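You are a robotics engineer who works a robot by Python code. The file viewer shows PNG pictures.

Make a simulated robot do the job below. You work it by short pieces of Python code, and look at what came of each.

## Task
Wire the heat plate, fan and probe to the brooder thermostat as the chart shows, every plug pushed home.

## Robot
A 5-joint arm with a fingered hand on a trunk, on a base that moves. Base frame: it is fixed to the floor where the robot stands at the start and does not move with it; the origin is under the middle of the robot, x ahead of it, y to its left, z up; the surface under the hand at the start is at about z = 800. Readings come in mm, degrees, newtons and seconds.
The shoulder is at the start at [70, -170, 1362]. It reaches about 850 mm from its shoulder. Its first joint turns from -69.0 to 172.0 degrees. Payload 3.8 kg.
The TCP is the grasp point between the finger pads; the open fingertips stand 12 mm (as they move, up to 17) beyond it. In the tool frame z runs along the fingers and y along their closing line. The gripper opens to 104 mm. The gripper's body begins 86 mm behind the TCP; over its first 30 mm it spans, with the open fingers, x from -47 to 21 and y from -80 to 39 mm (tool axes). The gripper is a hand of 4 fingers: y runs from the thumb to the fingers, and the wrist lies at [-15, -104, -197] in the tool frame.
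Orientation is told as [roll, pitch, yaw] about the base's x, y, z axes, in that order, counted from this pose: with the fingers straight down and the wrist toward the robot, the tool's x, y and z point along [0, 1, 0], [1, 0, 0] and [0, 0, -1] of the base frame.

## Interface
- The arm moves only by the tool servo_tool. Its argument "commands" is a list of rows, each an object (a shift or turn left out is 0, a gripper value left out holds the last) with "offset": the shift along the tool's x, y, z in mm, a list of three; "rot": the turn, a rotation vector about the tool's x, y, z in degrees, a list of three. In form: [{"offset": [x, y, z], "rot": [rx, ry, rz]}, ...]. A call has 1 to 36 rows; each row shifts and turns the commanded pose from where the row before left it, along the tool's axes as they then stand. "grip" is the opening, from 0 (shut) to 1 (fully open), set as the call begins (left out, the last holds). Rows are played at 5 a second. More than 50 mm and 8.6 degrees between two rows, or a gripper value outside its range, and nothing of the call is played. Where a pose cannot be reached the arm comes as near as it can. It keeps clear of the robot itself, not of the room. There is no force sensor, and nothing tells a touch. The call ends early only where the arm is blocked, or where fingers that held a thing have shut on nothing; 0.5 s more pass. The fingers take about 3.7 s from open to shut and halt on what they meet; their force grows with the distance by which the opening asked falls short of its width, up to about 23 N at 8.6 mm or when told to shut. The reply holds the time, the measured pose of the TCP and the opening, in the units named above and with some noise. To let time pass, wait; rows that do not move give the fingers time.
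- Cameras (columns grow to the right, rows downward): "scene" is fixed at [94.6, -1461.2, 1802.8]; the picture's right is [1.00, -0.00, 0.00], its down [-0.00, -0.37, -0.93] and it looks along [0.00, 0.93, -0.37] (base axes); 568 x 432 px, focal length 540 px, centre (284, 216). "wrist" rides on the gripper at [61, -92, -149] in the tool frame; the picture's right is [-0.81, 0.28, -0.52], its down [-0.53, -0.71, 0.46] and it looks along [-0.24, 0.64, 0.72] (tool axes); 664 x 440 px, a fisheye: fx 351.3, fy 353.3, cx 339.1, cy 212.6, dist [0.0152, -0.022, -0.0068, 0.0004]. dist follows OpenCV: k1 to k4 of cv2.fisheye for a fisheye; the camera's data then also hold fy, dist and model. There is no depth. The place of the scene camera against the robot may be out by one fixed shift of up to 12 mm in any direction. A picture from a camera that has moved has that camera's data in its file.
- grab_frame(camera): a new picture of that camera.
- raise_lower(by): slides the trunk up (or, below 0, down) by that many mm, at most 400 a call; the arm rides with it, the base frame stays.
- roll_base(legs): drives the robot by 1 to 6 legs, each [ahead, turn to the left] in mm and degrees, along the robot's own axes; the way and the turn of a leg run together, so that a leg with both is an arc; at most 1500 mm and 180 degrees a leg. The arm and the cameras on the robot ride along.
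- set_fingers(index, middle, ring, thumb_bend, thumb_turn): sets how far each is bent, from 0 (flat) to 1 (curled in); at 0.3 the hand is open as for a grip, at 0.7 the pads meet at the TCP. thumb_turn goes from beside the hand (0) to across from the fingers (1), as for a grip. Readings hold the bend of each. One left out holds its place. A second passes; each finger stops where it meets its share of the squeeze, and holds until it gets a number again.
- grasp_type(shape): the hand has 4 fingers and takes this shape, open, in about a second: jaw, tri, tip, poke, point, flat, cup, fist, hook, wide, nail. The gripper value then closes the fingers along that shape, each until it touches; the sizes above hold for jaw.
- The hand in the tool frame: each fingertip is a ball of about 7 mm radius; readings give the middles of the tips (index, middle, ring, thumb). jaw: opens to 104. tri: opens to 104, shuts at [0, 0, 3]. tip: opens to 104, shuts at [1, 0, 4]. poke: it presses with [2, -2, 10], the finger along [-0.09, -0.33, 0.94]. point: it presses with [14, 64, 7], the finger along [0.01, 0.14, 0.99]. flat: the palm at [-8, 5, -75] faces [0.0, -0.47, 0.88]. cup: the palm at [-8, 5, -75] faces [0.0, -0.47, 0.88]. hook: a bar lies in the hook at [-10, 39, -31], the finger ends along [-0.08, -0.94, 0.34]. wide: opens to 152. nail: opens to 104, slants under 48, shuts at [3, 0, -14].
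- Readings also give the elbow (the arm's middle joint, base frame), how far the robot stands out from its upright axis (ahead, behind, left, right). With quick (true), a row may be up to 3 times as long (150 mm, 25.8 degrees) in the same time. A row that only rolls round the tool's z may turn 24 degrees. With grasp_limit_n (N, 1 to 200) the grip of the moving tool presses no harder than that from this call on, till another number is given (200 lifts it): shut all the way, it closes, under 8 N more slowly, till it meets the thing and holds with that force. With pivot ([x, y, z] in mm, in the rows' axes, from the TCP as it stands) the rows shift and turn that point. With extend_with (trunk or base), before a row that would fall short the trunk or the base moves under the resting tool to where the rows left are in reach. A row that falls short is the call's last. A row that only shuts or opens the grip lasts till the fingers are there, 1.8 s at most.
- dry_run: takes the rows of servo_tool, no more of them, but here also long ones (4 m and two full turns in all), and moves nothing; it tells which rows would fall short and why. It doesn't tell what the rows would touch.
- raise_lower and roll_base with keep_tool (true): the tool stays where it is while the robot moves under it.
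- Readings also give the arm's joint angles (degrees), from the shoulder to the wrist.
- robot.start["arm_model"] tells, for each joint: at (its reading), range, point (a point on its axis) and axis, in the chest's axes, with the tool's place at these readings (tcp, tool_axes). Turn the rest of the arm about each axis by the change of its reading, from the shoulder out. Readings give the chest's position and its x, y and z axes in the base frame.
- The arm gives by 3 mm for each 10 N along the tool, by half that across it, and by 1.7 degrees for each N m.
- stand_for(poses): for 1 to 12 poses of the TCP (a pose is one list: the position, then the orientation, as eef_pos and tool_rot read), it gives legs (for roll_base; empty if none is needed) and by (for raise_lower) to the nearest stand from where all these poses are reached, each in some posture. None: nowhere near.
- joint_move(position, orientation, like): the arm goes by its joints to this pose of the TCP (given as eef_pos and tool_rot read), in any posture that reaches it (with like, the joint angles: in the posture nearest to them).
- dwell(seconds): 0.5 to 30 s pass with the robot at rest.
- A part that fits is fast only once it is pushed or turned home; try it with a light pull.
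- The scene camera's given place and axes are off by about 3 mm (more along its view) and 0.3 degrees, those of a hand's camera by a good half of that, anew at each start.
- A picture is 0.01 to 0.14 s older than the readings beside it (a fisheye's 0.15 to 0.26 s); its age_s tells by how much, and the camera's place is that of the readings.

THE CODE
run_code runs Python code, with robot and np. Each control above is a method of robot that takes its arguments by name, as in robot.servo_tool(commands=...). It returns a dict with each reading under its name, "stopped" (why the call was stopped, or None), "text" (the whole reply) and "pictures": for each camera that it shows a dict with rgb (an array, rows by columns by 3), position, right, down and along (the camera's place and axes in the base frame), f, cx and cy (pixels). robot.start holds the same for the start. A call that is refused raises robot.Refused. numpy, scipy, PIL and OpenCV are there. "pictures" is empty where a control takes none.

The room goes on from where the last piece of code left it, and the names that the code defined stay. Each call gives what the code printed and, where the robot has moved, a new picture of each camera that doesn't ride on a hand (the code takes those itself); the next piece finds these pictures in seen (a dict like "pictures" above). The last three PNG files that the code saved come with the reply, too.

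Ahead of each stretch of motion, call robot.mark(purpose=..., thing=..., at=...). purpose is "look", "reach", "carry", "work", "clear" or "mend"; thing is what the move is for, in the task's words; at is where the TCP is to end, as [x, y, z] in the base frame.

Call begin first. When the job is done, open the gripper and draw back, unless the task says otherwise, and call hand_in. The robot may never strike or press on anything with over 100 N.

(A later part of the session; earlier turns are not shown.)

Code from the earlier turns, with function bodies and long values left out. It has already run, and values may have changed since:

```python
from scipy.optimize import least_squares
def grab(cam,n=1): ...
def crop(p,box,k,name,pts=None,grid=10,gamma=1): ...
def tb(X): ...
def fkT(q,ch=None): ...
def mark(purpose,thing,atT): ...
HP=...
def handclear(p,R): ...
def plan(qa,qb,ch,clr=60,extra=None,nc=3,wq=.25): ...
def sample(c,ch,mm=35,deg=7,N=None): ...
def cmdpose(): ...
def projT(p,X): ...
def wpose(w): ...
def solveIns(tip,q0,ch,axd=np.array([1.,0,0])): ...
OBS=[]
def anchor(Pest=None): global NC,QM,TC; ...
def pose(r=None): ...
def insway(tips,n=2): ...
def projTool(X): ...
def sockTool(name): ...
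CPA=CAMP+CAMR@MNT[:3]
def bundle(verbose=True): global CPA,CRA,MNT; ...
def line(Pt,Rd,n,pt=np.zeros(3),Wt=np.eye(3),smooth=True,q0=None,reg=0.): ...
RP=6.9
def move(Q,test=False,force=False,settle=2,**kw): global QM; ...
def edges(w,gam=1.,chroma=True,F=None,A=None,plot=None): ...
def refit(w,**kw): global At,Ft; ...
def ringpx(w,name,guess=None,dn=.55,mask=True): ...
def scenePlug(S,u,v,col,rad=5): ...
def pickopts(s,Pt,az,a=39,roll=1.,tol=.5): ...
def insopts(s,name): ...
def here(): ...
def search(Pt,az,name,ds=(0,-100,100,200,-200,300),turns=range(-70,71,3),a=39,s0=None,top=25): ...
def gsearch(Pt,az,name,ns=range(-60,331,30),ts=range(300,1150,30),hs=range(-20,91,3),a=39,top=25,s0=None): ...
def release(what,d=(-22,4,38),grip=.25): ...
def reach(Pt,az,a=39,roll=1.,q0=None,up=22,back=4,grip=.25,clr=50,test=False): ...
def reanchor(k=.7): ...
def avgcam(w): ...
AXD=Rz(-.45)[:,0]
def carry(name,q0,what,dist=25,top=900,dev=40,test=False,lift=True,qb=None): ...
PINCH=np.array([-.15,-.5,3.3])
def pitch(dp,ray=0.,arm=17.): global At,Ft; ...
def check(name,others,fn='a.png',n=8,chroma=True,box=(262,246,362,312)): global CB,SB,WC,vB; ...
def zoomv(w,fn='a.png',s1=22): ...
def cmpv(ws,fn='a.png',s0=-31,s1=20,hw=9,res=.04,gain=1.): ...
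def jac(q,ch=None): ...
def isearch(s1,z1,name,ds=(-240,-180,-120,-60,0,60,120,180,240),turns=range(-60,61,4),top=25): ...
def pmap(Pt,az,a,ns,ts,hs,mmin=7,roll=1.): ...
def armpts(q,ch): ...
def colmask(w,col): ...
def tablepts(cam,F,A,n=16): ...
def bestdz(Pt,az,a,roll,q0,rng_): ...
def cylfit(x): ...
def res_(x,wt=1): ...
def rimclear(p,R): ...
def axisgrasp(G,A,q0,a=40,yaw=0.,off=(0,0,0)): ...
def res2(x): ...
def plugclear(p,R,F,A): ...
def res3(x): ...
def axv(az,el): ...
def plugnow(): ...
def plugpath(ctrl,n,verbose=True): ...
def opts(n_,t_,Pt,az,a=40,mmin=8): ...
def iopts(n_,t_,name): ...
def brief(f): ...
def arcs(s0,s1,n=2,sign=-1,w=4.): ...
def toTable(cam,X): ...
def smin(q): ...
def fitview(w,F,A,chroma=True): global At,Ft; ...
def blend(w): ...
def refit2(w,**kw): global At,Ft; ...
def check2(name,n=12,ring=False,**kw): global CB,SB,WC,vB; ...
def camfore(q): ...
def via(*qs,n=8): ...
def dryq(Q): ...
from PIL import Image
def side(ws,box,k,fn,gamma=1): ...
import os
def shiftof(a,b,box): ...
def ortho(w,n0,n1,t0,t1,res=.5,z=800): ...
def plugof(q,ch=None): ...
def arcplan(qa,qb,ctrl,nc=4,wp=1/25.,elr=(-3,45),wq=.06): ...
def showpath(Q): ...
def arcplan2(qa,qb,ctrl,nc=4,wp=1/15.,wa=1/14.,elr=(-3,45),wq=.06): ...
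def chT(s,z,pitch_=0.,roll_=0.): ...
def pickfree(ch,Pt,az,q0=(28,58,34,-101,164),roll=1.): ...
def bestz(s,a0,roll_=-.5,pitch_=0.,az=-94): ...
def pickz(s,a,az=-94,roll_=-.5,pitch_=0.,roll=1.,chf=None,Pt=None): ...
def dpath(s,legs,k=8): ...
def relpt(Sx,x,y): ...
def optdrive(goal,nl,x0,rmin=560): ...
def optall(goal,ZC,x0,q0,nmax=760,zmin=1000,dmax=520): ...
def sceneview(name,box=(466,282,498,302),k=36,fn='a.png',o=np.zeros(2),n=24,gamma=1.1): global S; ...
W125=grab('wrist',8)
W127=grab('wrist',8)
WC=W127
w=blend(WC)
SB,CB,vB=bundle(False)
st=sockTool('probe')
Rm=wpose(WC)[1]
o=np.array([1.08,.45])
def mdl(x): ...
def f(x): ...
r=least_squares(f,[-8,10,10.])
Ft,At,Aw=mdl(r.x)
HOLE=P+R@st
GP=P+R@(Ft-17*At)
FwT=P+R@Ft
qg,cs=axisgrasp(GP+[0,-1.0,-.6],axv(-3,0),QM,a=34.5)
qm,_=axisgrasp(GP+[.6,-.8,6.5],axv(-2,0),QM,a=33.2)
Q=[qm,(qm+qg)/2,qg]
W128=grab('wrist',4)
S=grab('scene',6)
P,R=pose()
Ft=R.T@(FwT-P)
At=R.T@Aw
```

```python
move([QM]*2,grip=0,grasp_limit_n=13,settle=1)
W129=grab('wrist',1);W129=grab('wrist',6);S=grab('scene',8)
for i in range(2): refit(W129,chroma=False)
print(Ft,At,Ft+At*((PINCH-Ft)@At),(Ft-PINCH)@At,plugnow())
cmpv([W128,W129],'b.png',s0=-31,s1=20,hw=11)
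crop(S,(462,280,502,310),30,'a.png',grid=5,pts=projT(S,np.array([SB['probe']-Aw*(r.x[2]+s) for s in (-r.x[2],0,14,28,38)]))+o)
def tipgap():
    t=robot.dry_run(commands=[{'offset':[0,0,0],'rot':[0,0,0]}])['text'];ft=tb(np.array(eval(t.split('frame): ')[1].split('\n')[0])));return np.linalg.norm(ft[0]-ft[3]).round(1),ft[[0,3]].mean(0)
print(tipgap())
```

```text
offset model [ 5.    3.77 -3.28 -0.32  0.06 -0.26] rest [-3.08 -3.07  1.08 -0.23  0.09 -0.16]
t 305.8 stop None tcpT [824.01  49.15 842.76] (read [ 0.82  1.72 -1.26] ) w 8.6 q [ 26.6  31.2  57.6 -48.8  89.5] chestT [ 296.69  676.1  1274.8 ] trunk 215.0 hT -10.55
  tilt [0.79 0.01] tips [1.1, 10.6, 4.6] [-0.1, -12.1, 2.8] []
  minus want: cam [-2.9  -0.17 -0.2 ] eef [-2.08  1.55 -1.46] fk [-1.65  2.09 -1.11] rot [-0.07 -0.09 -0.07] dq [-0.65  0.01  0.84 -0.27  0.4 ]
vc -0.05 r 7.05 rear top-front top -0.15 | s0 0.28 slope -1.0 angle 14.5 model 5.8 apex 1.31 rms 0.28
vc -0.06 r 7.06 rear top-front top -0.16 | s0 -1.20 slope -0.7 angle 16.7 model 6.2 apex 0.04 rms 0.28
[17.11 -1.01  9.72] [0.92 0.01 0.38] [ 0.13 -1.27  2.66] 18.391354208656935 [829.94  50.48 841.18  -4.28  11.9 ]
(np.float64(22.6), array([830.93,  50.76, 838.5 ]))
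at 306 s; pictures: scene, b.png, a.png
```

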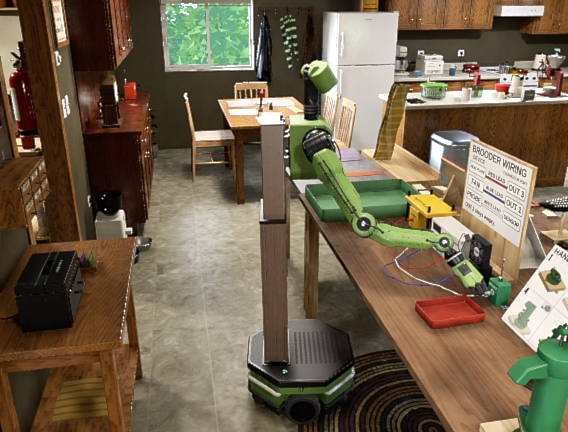

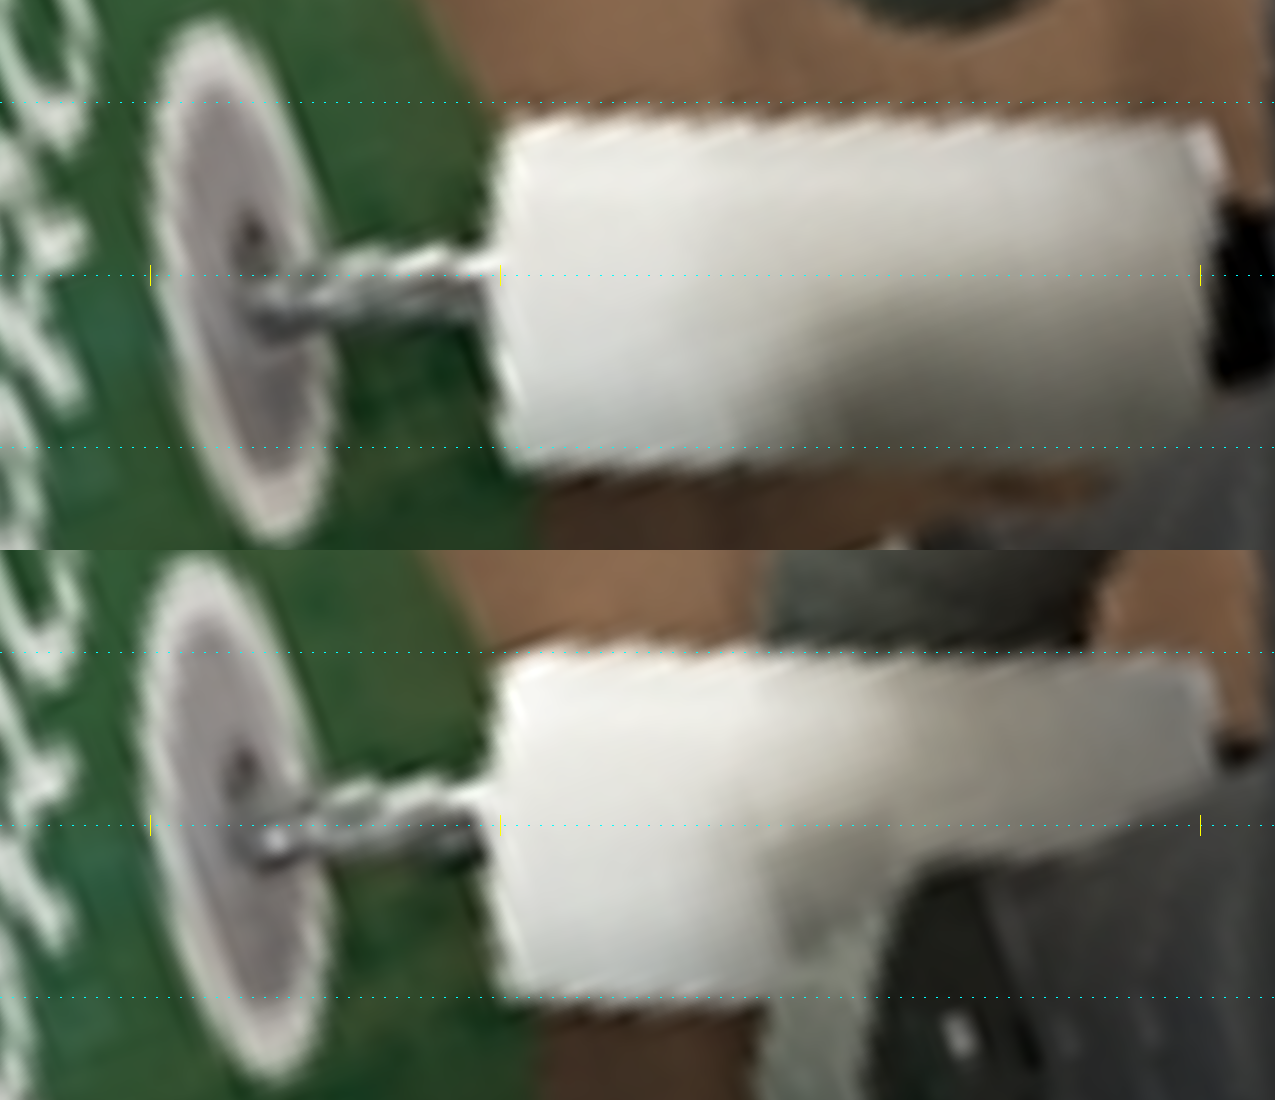

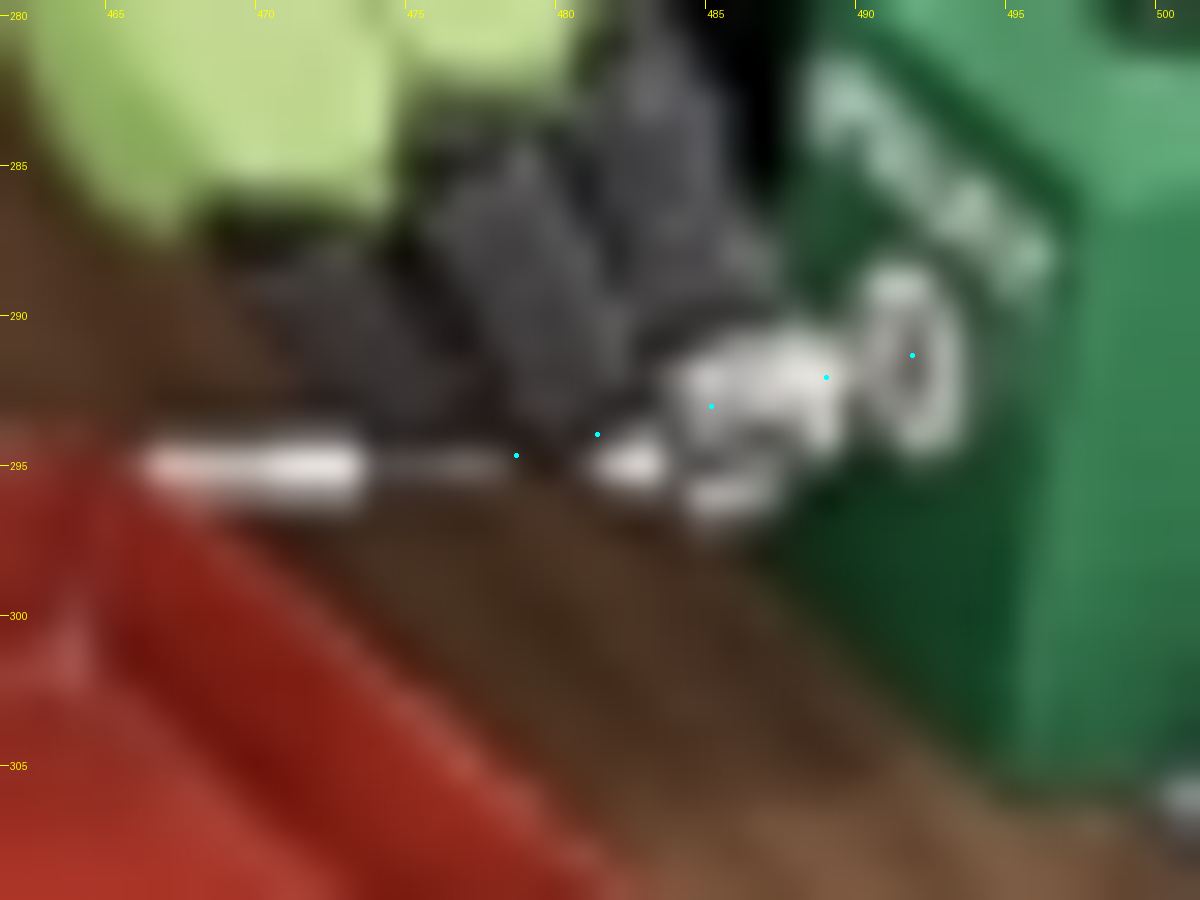

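```python
WC=W129;w=blend(WC)
OBS.append((w,{'probe':ringpx(w,'probe',np.array([283.,264.]),mask=False)[0]}));print(OBS[-1][1]);SB,CB,vB=bundle(False)
P,R=pose();H2=P+R@sockTool('probe');print(H2,HOLE)
TGT=(H2+HOLE)/2+[0,0,-.3]
Gt=Ft-17.6*At;At=np.array([np.cos(np.radians(29)),.01,np.sin(np.radians(29))]);At/=np.linalg.norm(At);Ft=Gt+17*At
q1=solveIns(TGT+AXD*4.2,QM,TC,AXD)[0];q2=solveIns(TGT+AXD*9,q1,TC,AXD)[0];q3=solveIns(TGT+AXD*26,q2,TC,AXD)[0]
print(q1,q2,q3,handclear(*fkT(q3,TC)))
Q=[QM+(q1-QM)*s for s in (.3,.7,1)]+[q1+(q2-q1)*s for s in (.4,.8,1)]
print([(fkT(q,TC)[0]+fkT(q,TC)[1]@Gt).round(1).tolist() for q in [QM]+Q])
mark('work','push white plug into the probe',TGT-AXD*18)
move(Q,grip=0,grasp_limit_n=15,settle=1)
W130=grab('wrist',1);W130=grab('wrist',6);edges(W130,chroma=False)
WC=check2('probe',n=4,ring=True)
print(sceneview('probe',o=o,box=(468,282,500,302),n=8),tipgap())
cmpv([W129,WC],'b.png',s0=-31,s1=24,res=.045,hw=11)
```

```text
{'probe': array([283.72, 262.98])}
cost 126.4 z 844.76 slope deg 0.36 mount [-1.03 -0.22  0.52 -0.2  -0.01 -0.07] last cam shift [ 0.84 -0.36  0.2 ] [0.32 0.33 0.46]
[856.7   47.58 845.93] [855.56  48.48 846.63]
[ 29.83  31.12  55.37 -51.62  81.54] [ 31.16  30.73  53.57 -51.14  81.  ] [ 36.28  29.42  46.29 -48.99  79.08] [-6.4  16.65 20.97 24.26 21.89 78.42 45.32]
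[[829.4, 50.5, 841.1], [829.4, 49.8, 842.4], [829.4, 48.8, 844.4], [829.3, 48.2, 846.0], [831.2, 48.2, 846.0], [833.2, 48.2, 846.0], [834.1, 48.2, 846.0]]
  offset model [ 5.    3.77 -3.28 -0.32  0.06 -0.26] rest [-3.08 -3.07  1.08 -0.23  0.09 -0.16]
t 307.5 stop None tcpT [826.89  46.3  847.56] (read [ 1.94  0.6  -1.56] ) w 8.5 q [ 30.6  30.8  54.3 -51.6  81.4] chestT [ 296.71  675.68 1274.  ] trunk 215.0 hT -10.57
  tilt [0.83 0.03] tips [1.1, 10.6, 4.6] [-0.8, -11.8, 1.7] []
  minus want: cam [-5.06 -0.61 -0.58] eef [-3.13 -0.01 -2.14] fk [-2.35  1.07 -1.21] rot [ 0.06  0.18 -0.23] dq [-0.56  0.07  0.73 -0.46  0.4 ]
vc 0.06 r 7.03 rear top-front top 0.15 | s0 -0.94 slope -0.8 angle 11.7 model 11.5 apex -0.91 rms 0.18
cost 126.4 z 844.76 slope deg 0.36 mount [-1.03 -0.22  0.53 -0.2  -0.01 -0.07] last cam shift [-0.09 -0.12  0.02] [0.3  0.32 0.47]
socket minus tip [-5.89  0.48  0.82] along b -0.02 away from camera -0.9
[[493.46 291.46]
 [491.65 291.64]
 [489.84 291.82]
 [488.02 292.  ]
 [482.57 292.54]
 [479.97 292.79]] (np.float64(23.1), array([836.61,  48.6 , 843.5 ]))
at 308 s; pictures: scene, a.png, b.png
```

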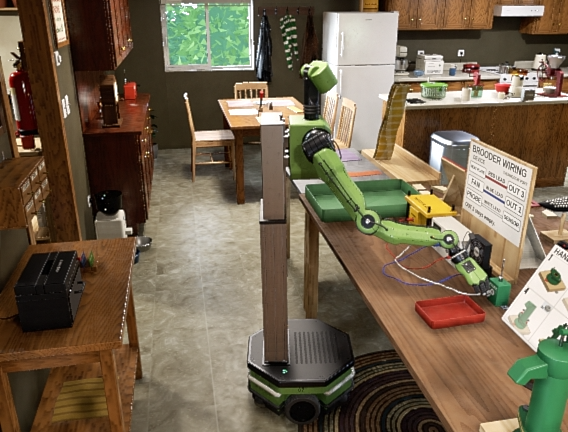

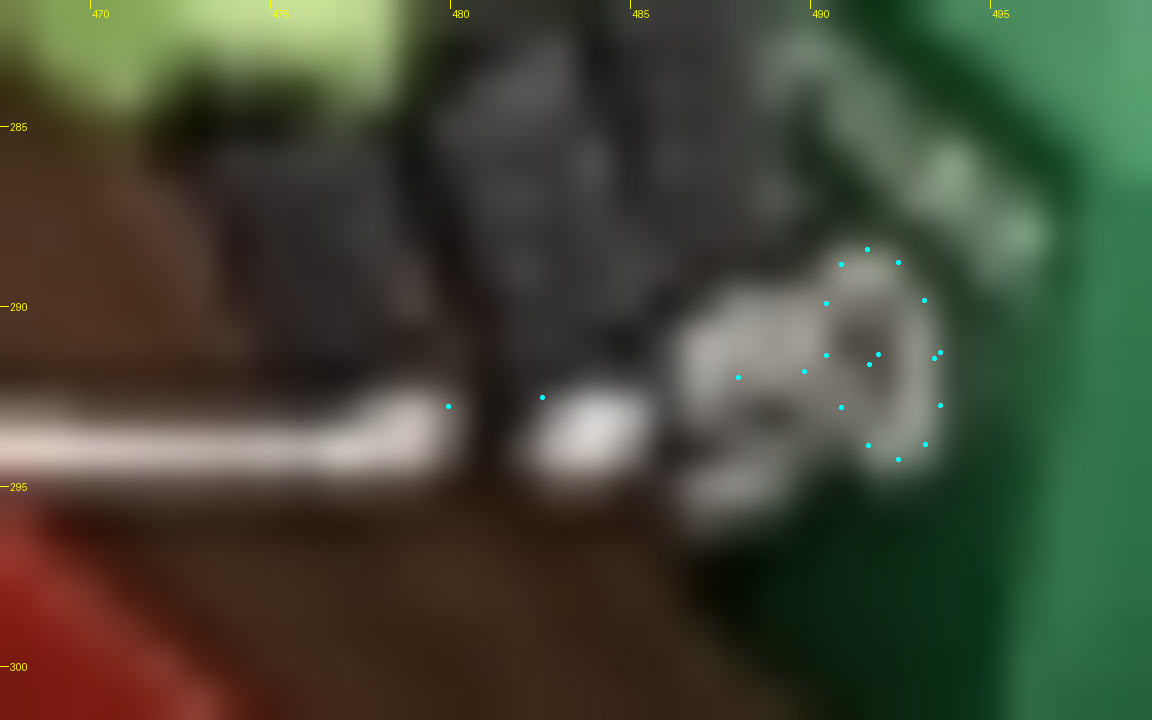

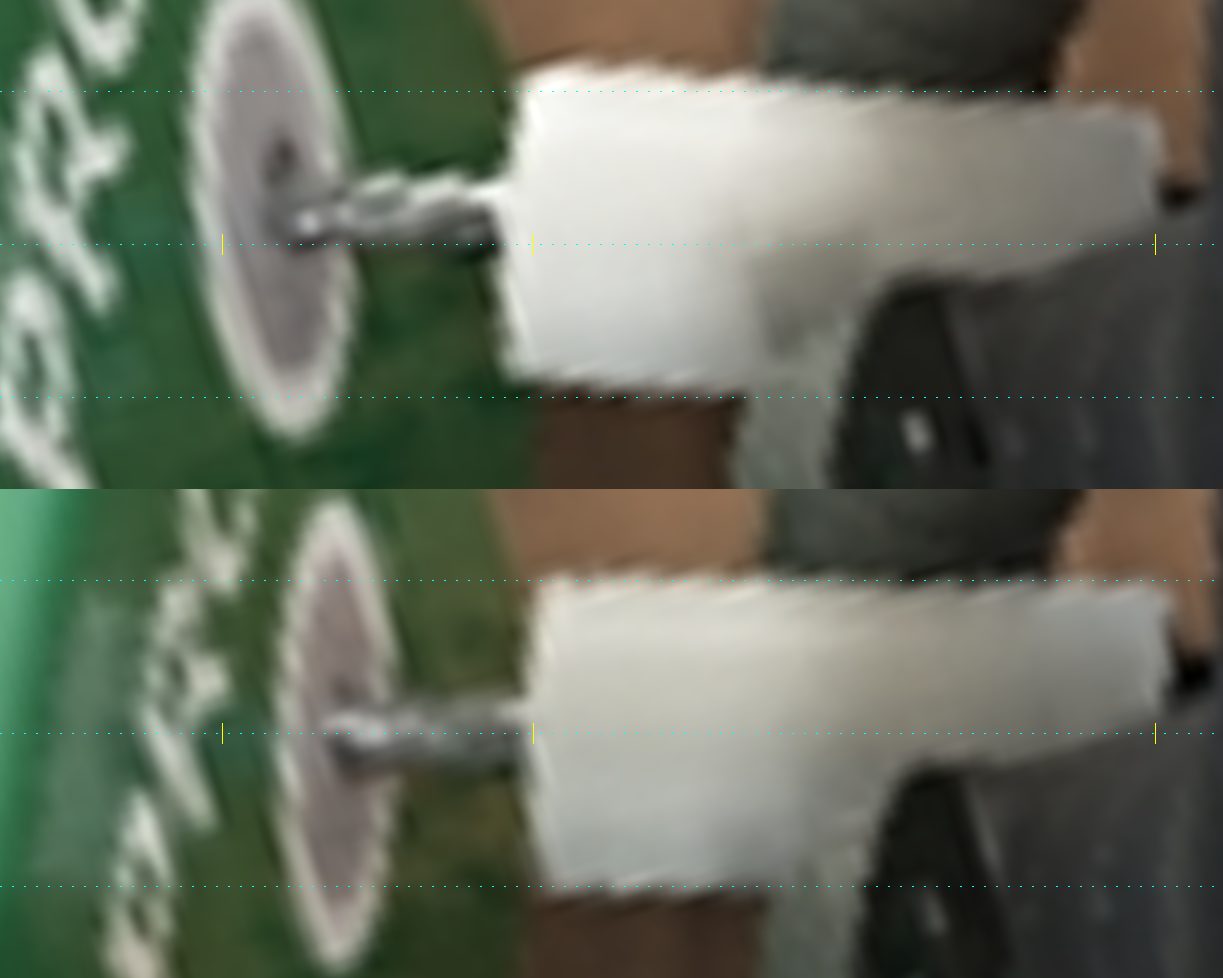

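```python
TGT=TGT+[0,.5,1.3]
Q=insway([(TGT+AXD*10,1),(TGT+AXD*17,4)])
move(Q,grip=0,grasp_limit_n=19,settle=1)
W131=grab('wrist',1);W131=grab('wrist',6);edges(W131,chroma=False)
WC=check2('probe',n=4,ring=True)
print(sceneview('probe',o=o,box=(468,282,500,302),n=8),tipgap())
cmpv([W130,WC],'b.png',s0=-31,s1=24,res=.045,hw=11)
```

```text
offset model [ 6.5   3.66 -3.53 -0.36  0.1  -0.28] rest [-2.99 -2.99  1.05 -0.23  0.09 -0.16]
t 308.9 stop None tcpT [832.24  46.09 846.73] (read [1.36 0.77 0.97] ) w 7.9 q [ 32.6  30.3  51.7 -51.3  80.2] chestT [ 293.69  674.87 1275.4 ] trunk 215.0 hT -10.59
  tilt [0.89 0.03] tips [1.1, 10.6, 4.6] [-1.5, -12.7, 2.2] []
  minus want: cam [-7.7  -1.23 -2.7 ] eef [-6.34 -0.46 -1.72] fk [-4.54  0.46 -2.41] rot [-0.05  0.57 -0.18] dq [-0.74  0.16  0.86 -0.72  0.04]
vc 0.36 r 7.00 rear top-front top -0.56 | s0 2.45 slope 2.9 angle -17.5 model 11.5 apex -1.00 rms 1.04
cost 127.0 z 844.74 slope deg 0.36 mount [-1.02 -0.23  0.57 -0.2  -0.01 -0.07] last cam shift [-0.41 -0.72  0.11] [0.29 0.32 0.47]
socket minus tip [-10.6    1.19   0.48] along b 0.77 away from camera -0.83
[[494.79 291.34]
 [492.99 291.51]
 [491.18 291.68]
 [489.37 291.85]
 [483.93 292.35]
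 [481.33 292.59]] (np.float64(23.4), array([844.36,  49.07, 844.  ]))
at 309 s; pictures: scene, a.png, b.png
```

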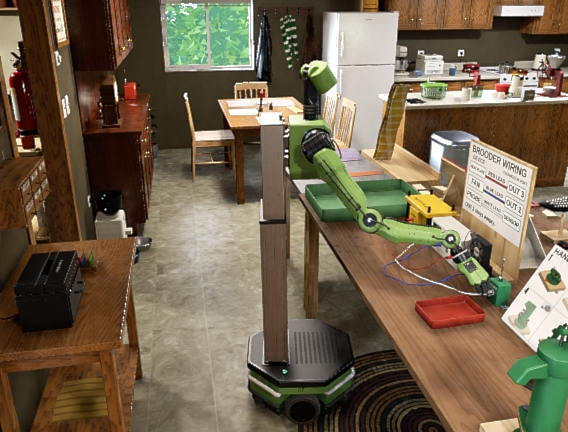

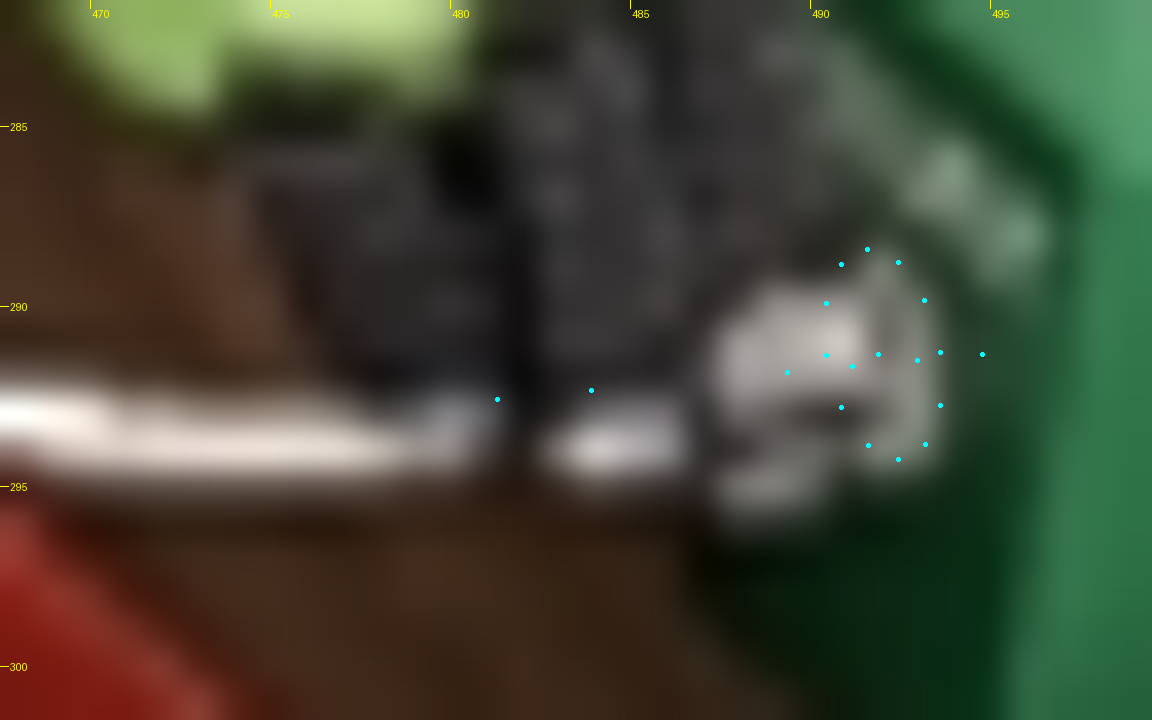

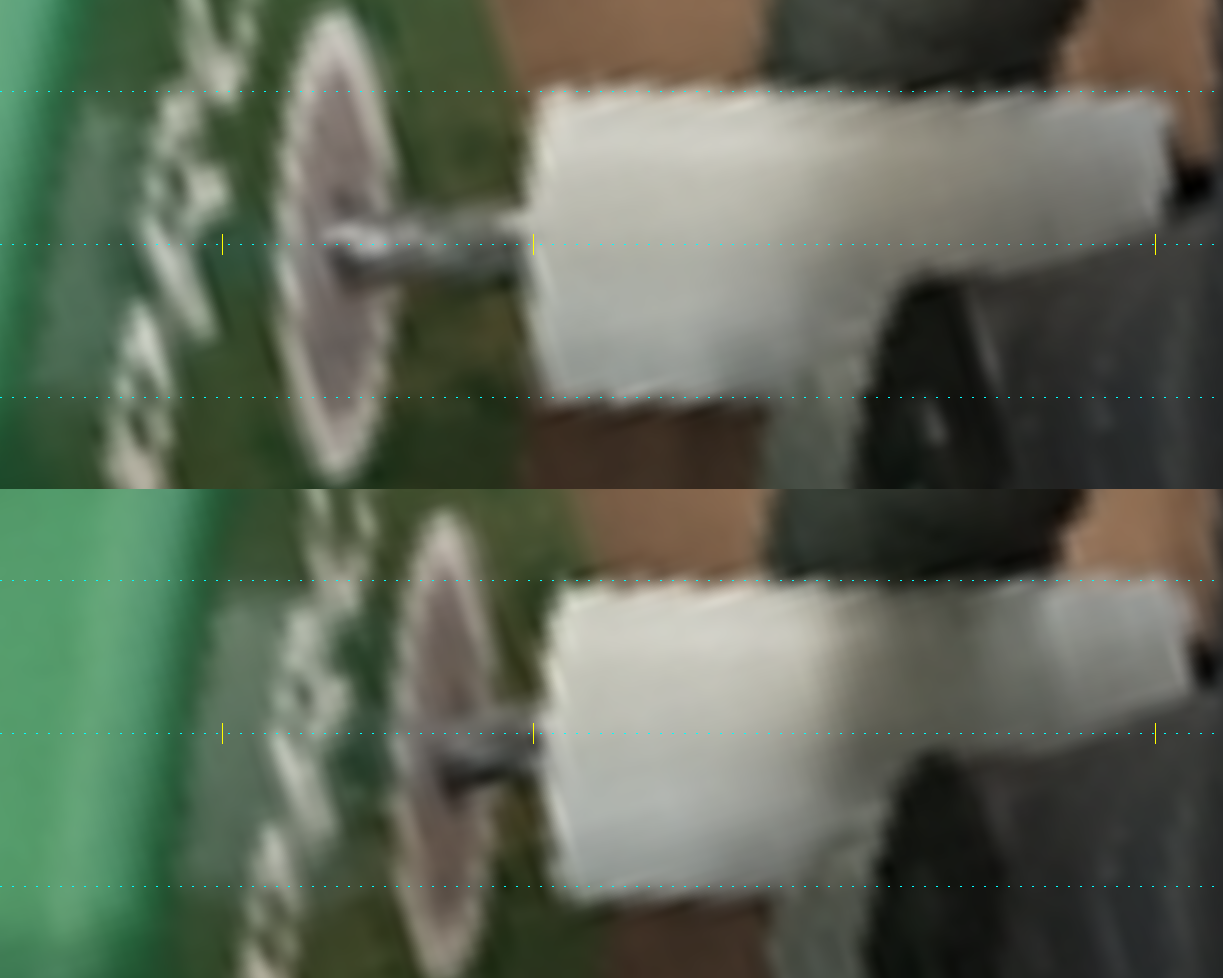

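```python
TGT=TGT+[0,1.0,1.0]
Q=insway([(TGT+AXD*17.5,2),(TGT+AXD*25,4)])
print(handclear(*fkT(Q[-1],TC)))
move(Q,grip=0,grasp_limit_n=200,settle=1)
W132=grab('wrist',1);W132=grab('wrist',6);edges(W132,chroma=False)
print(tipgap())
S=grab('scene',8);crop(S,(430,220,520,310),10,'a.png',grid=10,gamma=.8)
cmpv([W131,W132],'b.png',s0=-31,s1=24,res=.045,hw=11)
```

```text
[-5.4  17.42 21.81 26.19 23.61 80.06 47.33]
  offset model [ 6.97  3.55 -3.55 -0.36  0.12 -0.29] rest [-2.98 -2.98  1.05 -0.23  0.09 -0.16]
t 310.3 stop None tcpT [836.84  47.05 847.81] (read [ 1.71  0.04 -0.31] ) w 7.3 q [ 34.5  29.8  49.  -50.7  79.8] chestT [ 291.69  677.61 1274.5 ] trunk 215.0 hT -10.59
  tilt [0.95 0.03] tips [1.1, 10.6, 4.6] [-1.9, -11.1, 1.7] []
  minus want: cam [-11.1   -1.18  -2.6 ] eef [-9.4  -1.14 -2.91] fk [-6.59 -0.36 -3.78] rot [-0.02  0.54 -0.4 ] dq [-1.08  0.28  1.09 -0.76  0.44]
vc -0.15 r 7.05 rear top-front top -0.26 | s0 -2.80 slope -1.0 angle 39.4 model 11.5 apex 0.21 rms 1.16
(np.float64(22.5), array([853.48,  48.77, 845.5 ]))
at 310 s; pictures: scene, a.png, b.png
```

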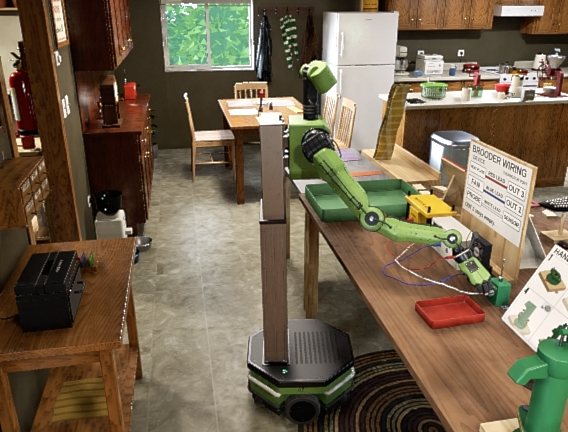

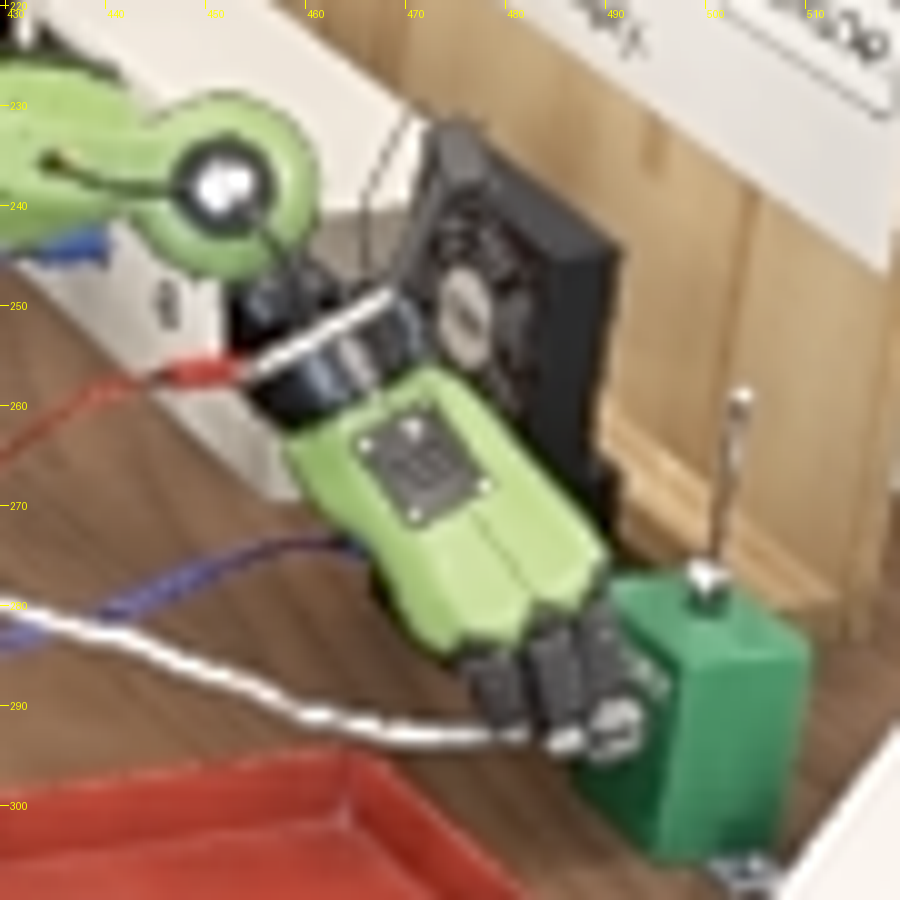

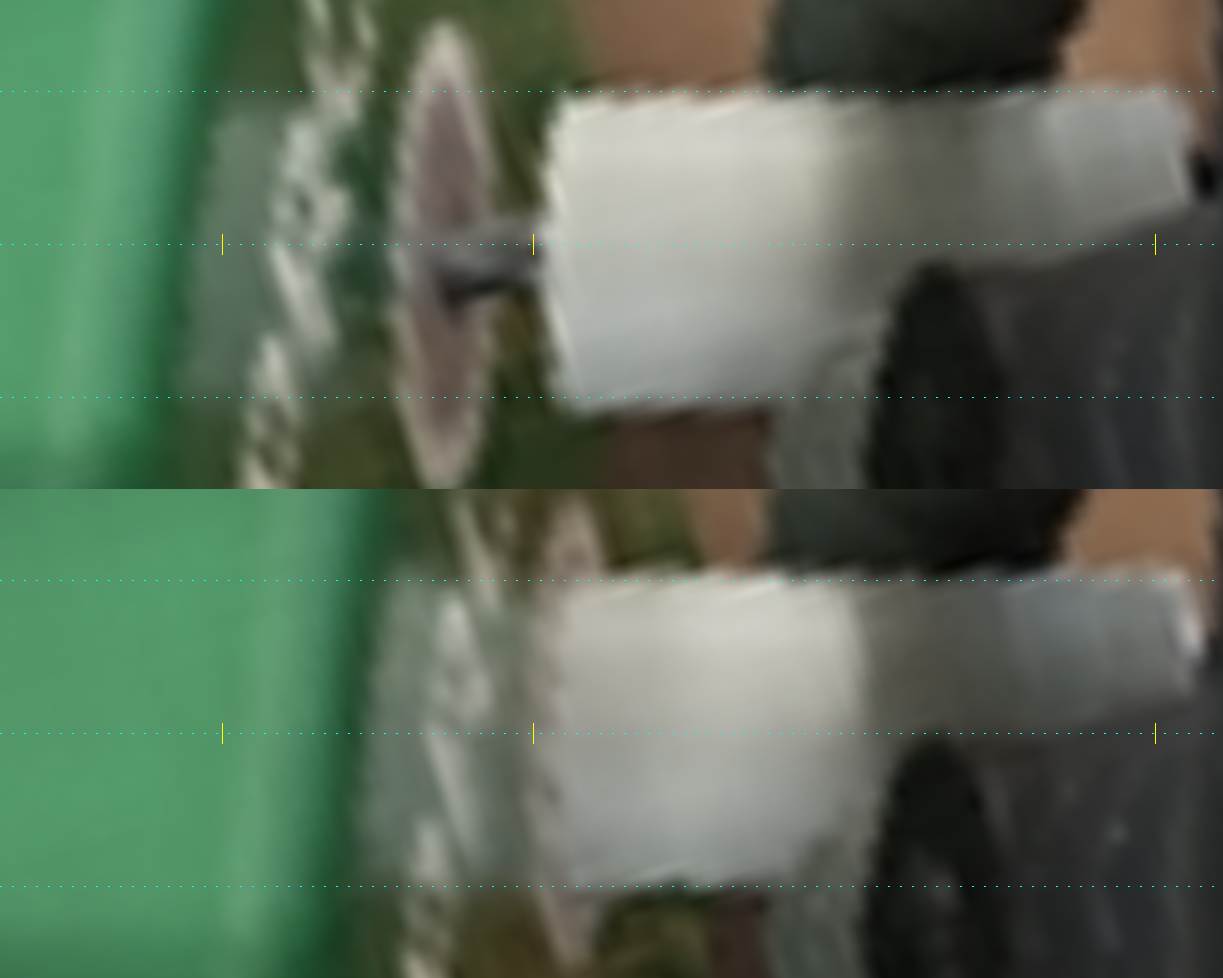

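```python
TGT=TGT+[0,-.8,-1.8]
mark('work','light pull on white plug in the probe',TGT-AXD*21)
Q=insway([(TGT+AXD*10.5,5)])
move(Q,grip=0,grasp_limit_n=18,settle=1)
W133=grab('wrist',2);W133=grab('wrist',6);edges(W133,chroma=False)
print(tipgap())
cmpv([W132,W133],'b.png',s0=-31,s1=24,res=.045,hw=11,gain=1.2)
Image.fromarray(W133['rgb']).resize((1328,880),Image.LANCZOS).save('c.png')
```

```text
offset model [ 7.51  3.37 -3.59 -0.37  0.14 -0.3 ] rest [-2.97 -2.97  1.04 -0.23  0.09 -0.16]
t 311.7 stop None tcpT [834.13  48.71 847.3 ] (read [ 1.29  0.02 -0.  ] ) w 7.4 q [ 31.4  30.5  53.4 -51.2  80.8] chestT [ 298.1   675.51 1274.  ] trunk 215.0 hT -10.47
  tilt [0.75 0.02] tips [1.7, 9.8, 3.3] [2.1, -12.0, 3.3] []
  minus want: cam [ 0.68  1.12 -1.33] eef [ 1.97  1.14 -1.34] fk [ 0.45  1.4  -0.69] rot [0.04 0.04 0.17] dq [-0.07 -0.11  0.09  0.01 -0.1 ]
vc -0.56 r 6.97 rear top-front top 0.30 | s0 1.27 slope 2.6 angle 13.4 model 11.5 apex 1.49 rms 0.10
(np.float64(21.3), array([839.85,  49.47, 844.  ]))
at 312 s; pictures: scene, b.png, c.png
```

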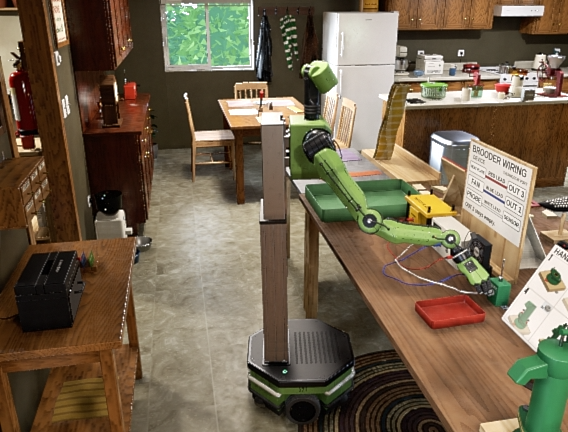

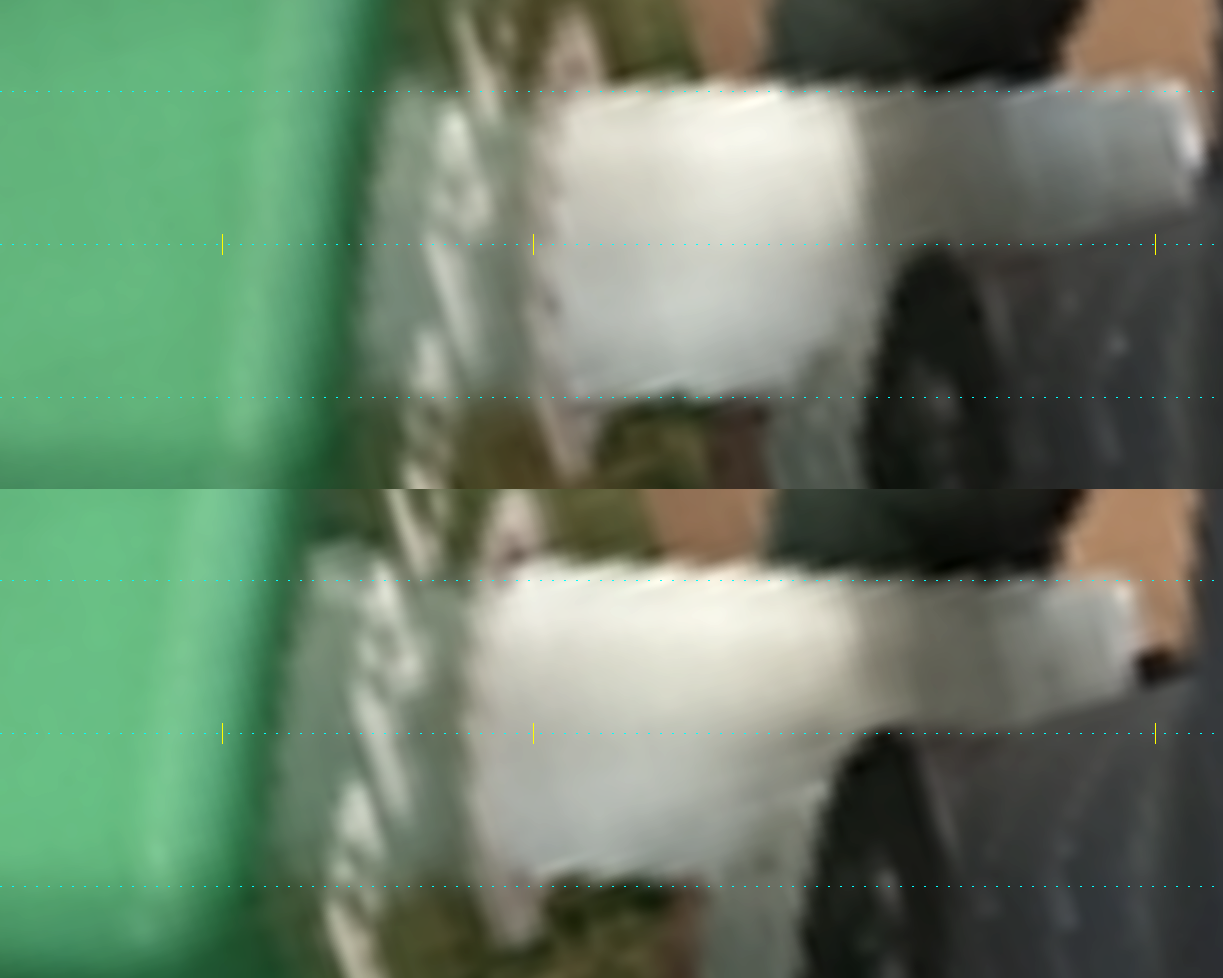

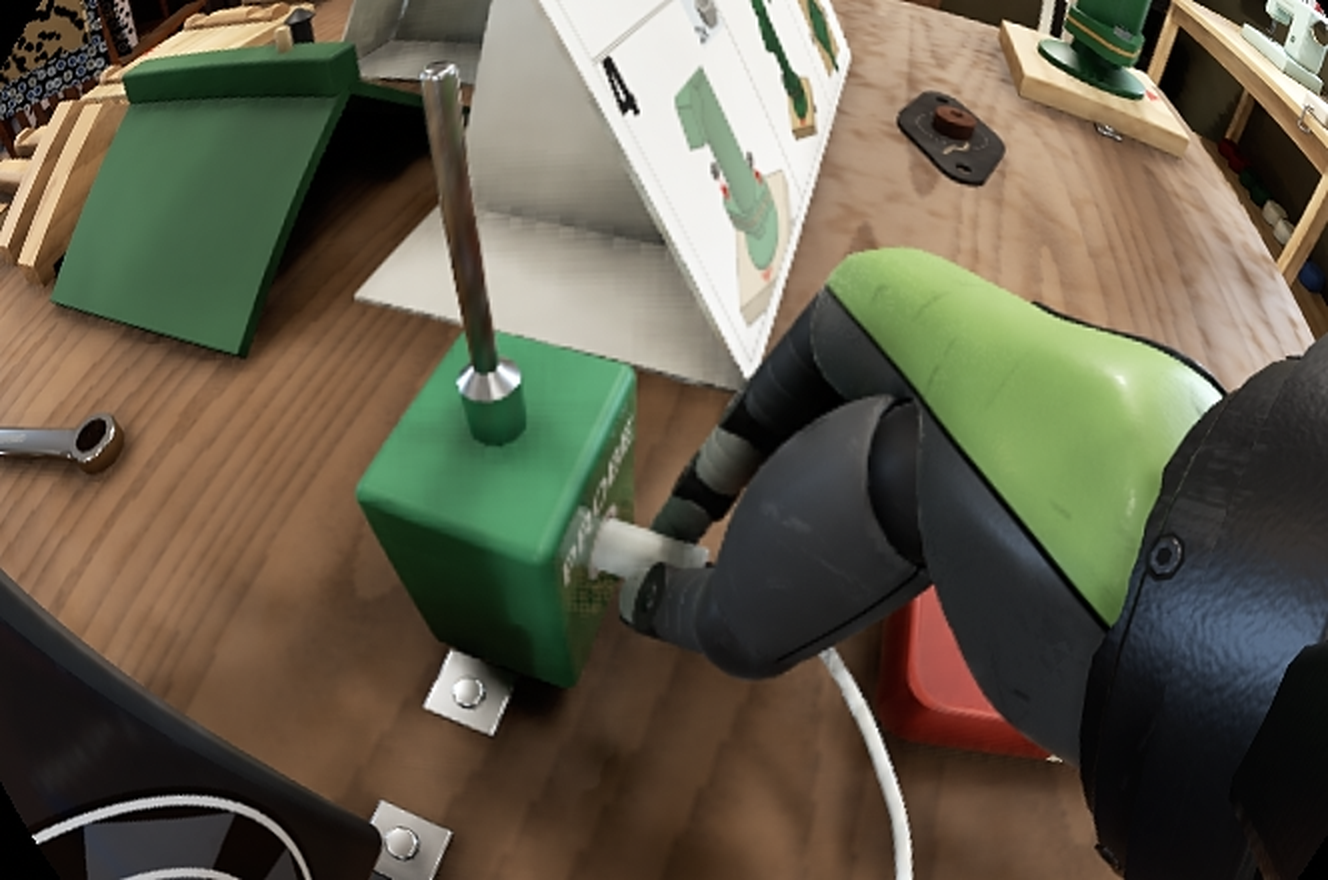

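```python
P,R=pose()
Q0_=[QM]+line(P+[-20,2,34],R,4,reg=.6)
def vis(q):
    p,R=fkT(q,TC);return {n:projTool((R.T@(SB[n]-p))[None]).round().tolist() for n in ('heat','sensor','out1','out3','fan','probe')}
for q in ([-5,45,118,-45,105],[-5,45,120,-25,110],[-10,50,120,-10,115],[0,40,125,-40,110],[0,40,125,-20,110]):
    q=np.array(q,float);print(q,plugof(q).round(),handclear(*fkT(q,TC)).min().round(),armpts(q,TC)[2].round(),vis(q))
```

```text
end q [ 27.02  33.27  66.23 -61.41  82.15] pos err [ 0.01 -0.   -0.  ] rot err [-2.11  1.9  -0.96]
[ -5.  45. 118. -45. 105.] [ 791.  239. 1022.   30.   27.] 68.0 [ 302.  260. 1034.] {'heat': [69.0, 574.0], 'sensor': [151.0, 556.0], 'out1': [190.0, 534.0], 'out3': [280.0, 465.0], 'fan': [384.0, 363.0], 'probe': [455.0, 278.0]}
[ -5.  45. 120. -25. 110.] [ 804.  305. 1092.   50.   42.] 110.0 [ 302.  260. 1034.] {'heat': [154.0, 593.0], 'sensor': [281.0, 562.0], 'out1': [327.0, 539.0], 'out3': [423.0, 475.0], 'fan': [522.0, 379.0], 'probe': [586.0, 295.0]}
[-10.  50. 120. -10. 115.] [ 780.  340. 1101.   65.   45.] 132.0 [ 282.  243. 1055.] {'heat': [186.0, 557.0], 'sensor': [320.0, 524.0], 'out1': [366.0, 504.0], 'out3': [464.0, 447.0], 'fan': [567.0, 361.0], 'probe': [636.0, 282.0]}
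[  0.  40. 125. -40. 110.] [ 812.  306. 1115.   39.   45.] 126.0 [ 327.  277. 1016.] {'heat': [206.0, 626.0], 'sensor': [326.0, 578.0], 'out1': [367.0, 549.0], 'out3': [447.0, 473.0], 'fan': [525.0, 369.0], 'probe': [573.0, 281.0]}
[  0.  40. 125. -20. 110.] [ 804.  358. 1173.   67.   51.] 183.0 [ 327.  277. 1016.] {'heat': [255.0, 625.0], 'sensor': [401.0, 585.0], 'out1': [448.0, 560.0], 'out3': [539.0, 492.0], 'fan': [625.0, 394.0], 'probe': [675.0, 306.0]}
at 312 s; pictures: none, as the robot has not moved
```

```python
for x in ([530,150,970,5,5],[520,170,980,20,15],[540,130,960,-5,0],[520,200,980,35,25]):
    a=axv(x[3],x[4]);q,ro,cs=solveIns(np.array(x[:3])+31*a,np.array([-25,65,120,-70,130.]),TC,a);p,R=fkT(q,TC)
    print(x,q.round(),round(cs,2),smin(q),projT(S,p+HP[:,:3]@R.T).round().tolist(),vis(q))
print({n:projT(S,SB[n]).round().tolist() for n in SB})
```

```text
[530, 150, 970, 5, 5] [ -58.  101.  140. -103.  171.] 1166.78 0.49 [[400.0, 252.0], [396.0, 239.0], [390.0, 249.0], [386.0, 234.0], [385.0, 207.0], [361.0, 206.0], [378.0, 226.0]] {'heat': [145.0, 355.0], 'sensor': [-39.0, 425.0], 'out1': [-62.0, 417.0], 'out3': [-58.0, 370.0], 'fan': [12.0, 291.0], 'probe': [91.0, 229.0]}
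[520, 170, 980, 20, 15] [ -56.  102.  143. -100.  171.] 5374.33 0.4 [[401.0, 247.0], [398.0, 235.0], [392.0, 245.0], [387.0, 229.0], [385.0, 201.0], [361.0, 201.0], [379.0, 222.0]] {'heat': [53.0, 427.0], 'sensor': [-51.0, 441.0], 'out1': [-54.0, 422.0], 'out3': [-20.0, 361.0], 'fan': [59.0, 279.0], 'probe': [135.0, 218.0]}
[540, 130, 960, -5, 0] [ -58.  100.  134. -100.  171.] 97.91 0.52 [[402.0, 259.0], [398.0, 246.0], [391.0, 256.0], [389.0, 241.0], [389.0, 214.0], [364.0, 212.0], [381.0, 233.0]] {'heat': [241.0, 291.0], 'sensor': [4.0, 415.0], 'out1': [-40.0, 420.0], 'out3': [-72.0, 387.0], 'fan': [-20.0, 307.0], 'probe': [59.0, 239.0]}
[520, 200, 980, 35, 25] [-46.  90. 143. -83. 156.] 11525.78 0.01 [[404.0, 244.0], [403.0, 236.0], [397.0, 246.0], [390.0, 227.0], [386.0, 197.0], [363.0, 199.0], [383.0, 222.0]] {'heat': [-24.0, 479.0], 'sensor': [-20.0, 415.0], 'out1': [-1.0, 382.0], 'out3': [60.0, 307.0], 'fan': [147.0, 221.0], 'probe': [220.0, 159.0]}
{'out3': [453.0, 256.0], 'out2': [446.0, 250.0], 'out1': [439.0, 244.0], 'sensor': [433.0, 238.0], 'heat': [412.0, 219.0], 'fan': [471.0, 273.0], 'probe': [491.0, 291.0]}
at 312 s; pictures: none, as the robot has not moved
```

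```python
x=[600,55,975,-25,3];a=axv(x[3],x[4]);qR,ro,cs=solveIns(np.array(x[:3])+31*a,np.array([-20,65,120,-90,140.]),TC,a);print(qR,cs)
c=plan(Q0_[-1],qR,TC,clr=70)
Q2=list(sample(c,TC,mm=26,deg=4.5))
print([handclear(*fkT(q,TC)).min().round() for q in Q0_+Q2]);d=dryq(Q0_+Q2);print(d)
if d[0]=='ok':
    mark('clear','white plug in the probe',fkT(qR,TC)[0])
    move(Q0_,grip=.27,settle=0)
    W134=grab('wrist',4);crop(W134,(200,180,420,380),5,'a.png',grid=0,gamma=.9)
    d=dryq(Q2);print(d)
    if d[0]=='ok':
        move(Q2,grip=.8,settle=1)
        W135=grab('wrist',2);W135=grab('wrist',6)
        Image.fromarray(W135['rgb']).resize((1328,880),Image.LANCZOS).save('b.png')
        SF=grab('scene',16);crop(SF,(370,195,515,335),8,'c.png',grid=10,gamma=.8)
```

```text
[-14.66  63.89 116.13 -97.29 131.26] 5.128089538299922e-26
[np.float64(9.0), np.float64(13.0), np.float64(19.0), np.float64(25.0), np.float64(29.0), np.float64(35.0), np.float64(46.0), np.float64(67.0), np.float64(73.0), np.float64(72.0), np.float64(76.0), np.float64(85.0), np.float64(98.0), np.float64(113.0), np.float64(126.0), np.float64(131.0), np.float64(131.0)]
([-13.0, 63.0, 116.0, -96.0, 129.0], "row 16 (row 16: the arm can't take that pose from this posture; short by 14.0 mm and 3.0 degrees; no clear posture reaches the last ")
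at 312 s; pictures: scene
```

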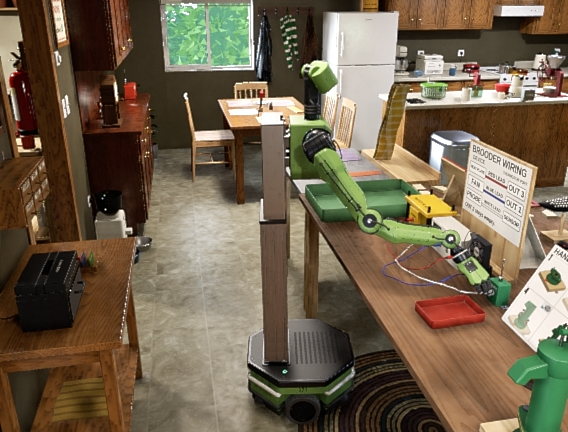

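```python
x=[615,55,975,-22,4];a=axv(x[3],x[4]);qR,ro,cs=solveIns(np.array(x[:3])+31*a,qR,TC,a);print(qR,cs)
c=plan(Q0_[-1],qR,TC,clr=70)
def good(pre):
    for mm in (22,20,18,16,14,12):
        Qx=list(sample(c,TC,mm=mm,deg=4.))
        if dryq(pre+Qx)[0]=='ok': print(mm,len(Qx));return Qx
if good(Q0_):
    mark('clear','white plug in the probe',fkT(qR,TC)[0])
    move(Q0_,grip=.27,settle=0)
    W134=grab('wrist',4);crop(W134,(200,180,420,380),5,'a.png',grid=0,gamma=.9)
    Q2=good([])
    if Q2:
        move(Q2,grip=.8,settle=1)
        W135=grab('wrist',2);W135=grab('wrist',6)
        Image.fromarray(W135['rgb']).resize((1328,880),Image.LANCZOS).save('b.png')
        SF=grab('scene',16);crop(SF,(370,195,515,335),8,'c.png',grid=10,gamma=.8)
```

```text
[-13.85  63.55 115.2  -93.38 130.14] 6.663350910518425e-26
at 312 s; pictures: scene
```

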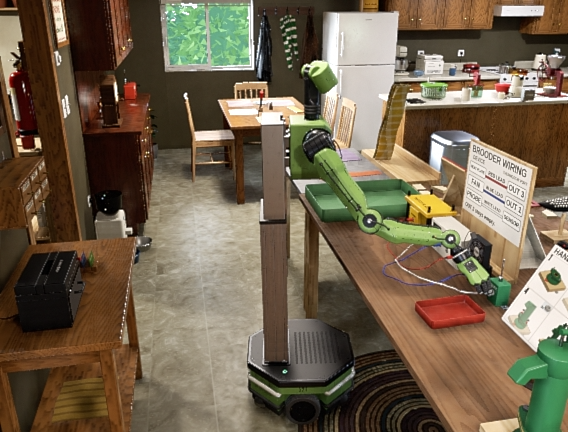

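```python
d=dryq(Q0_);print(d)
if d[0]=='ok':
    mark('clear','white plug in the probe',fkT(qR,TC)[0])
    move(Q0_,grip=.27,settle=0)
    W134=grab('wrist',4);crop(W134,(200,180,420,380),5,'a.png',grid=0,gamma=.9)
    CMD=cmdpose();anchor()
    for x in ([615,55,975,-22,4],[630,45,975,-25,2],[650,50,980,-18,5],[620,20,970,-35,0]):
        a=axv(x[3],x[4]);qR,ro,cs=solveIns(np.array(x[:3])+31*a,qR,TC,a)
        c=plan(np.array(QM),qR,TC,clr=70);print(x,qR.round(),[dryq(list(sample(c,TC,mm=mm,deg=4.))) for mm in (24,18)])
```

```text
('ok', array([ 3.78,  1.26, -3.04]))
  offset model [ 6.56  3.66 -3.52 -0.36  0.11 -0.28] rest [-2.93 -2.92  1.03 -0.22  0.09 -0.16]
t 314.0 stop None tcpT [810.35  50.52 879.95] (read [ 1.75 -1.06  1.55] ) w 31.0 q [ 26.7  33.2  66.4 -61.3  82.6] chestT [ 296.2   676.19 1273.9 ] trunk 215.0 hT -10.55
  tilt [0.8  0.01] tips [-0.1, 22.3, 4.4] [-0.3, -21.8, 3.1] []
  minus want: cam [-3.1   0.93 -2.68] eef [-1.35 -0.13 -1.14] fk [-0.6   1.25 -1.93] rot [ 0.28 -0.18 -0.17] dq [-0.32 -0.07  0.17  0.11  0.45]
[615, 55, 975, -22, 4] [-13.  63. 115. -93. 130.] [('ok', array([ 7.69,  3.73, -5.7 ])), ('ok', array([ 7.69,  3.73, -5.7 ]))]
[630, 45, 975, -25, 2] [ -5.  58. 110. -96. 122.] [('ok', array([ 9.23,  4.2 , -4.65])), ('ok', array([ 9.23,  4.2 , -5.15]))]
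[650, 50, 980, -18, 5] [ -7.  59. 111. -88. 123.] [('ok', array([ 7.75,  3.73, -5.13])), ('ok', array([ 7.75,  3.73, -5.13]))]
[620, 20, 970, -35, 0] [   2.   55.  103. -101.  121.] [('ok', array([11.18,  3.05, -4.1 ])), ('ok', array([11.67,  2.95, -4.1 ]))]
at 314 s; pictures: scene, a.png
```

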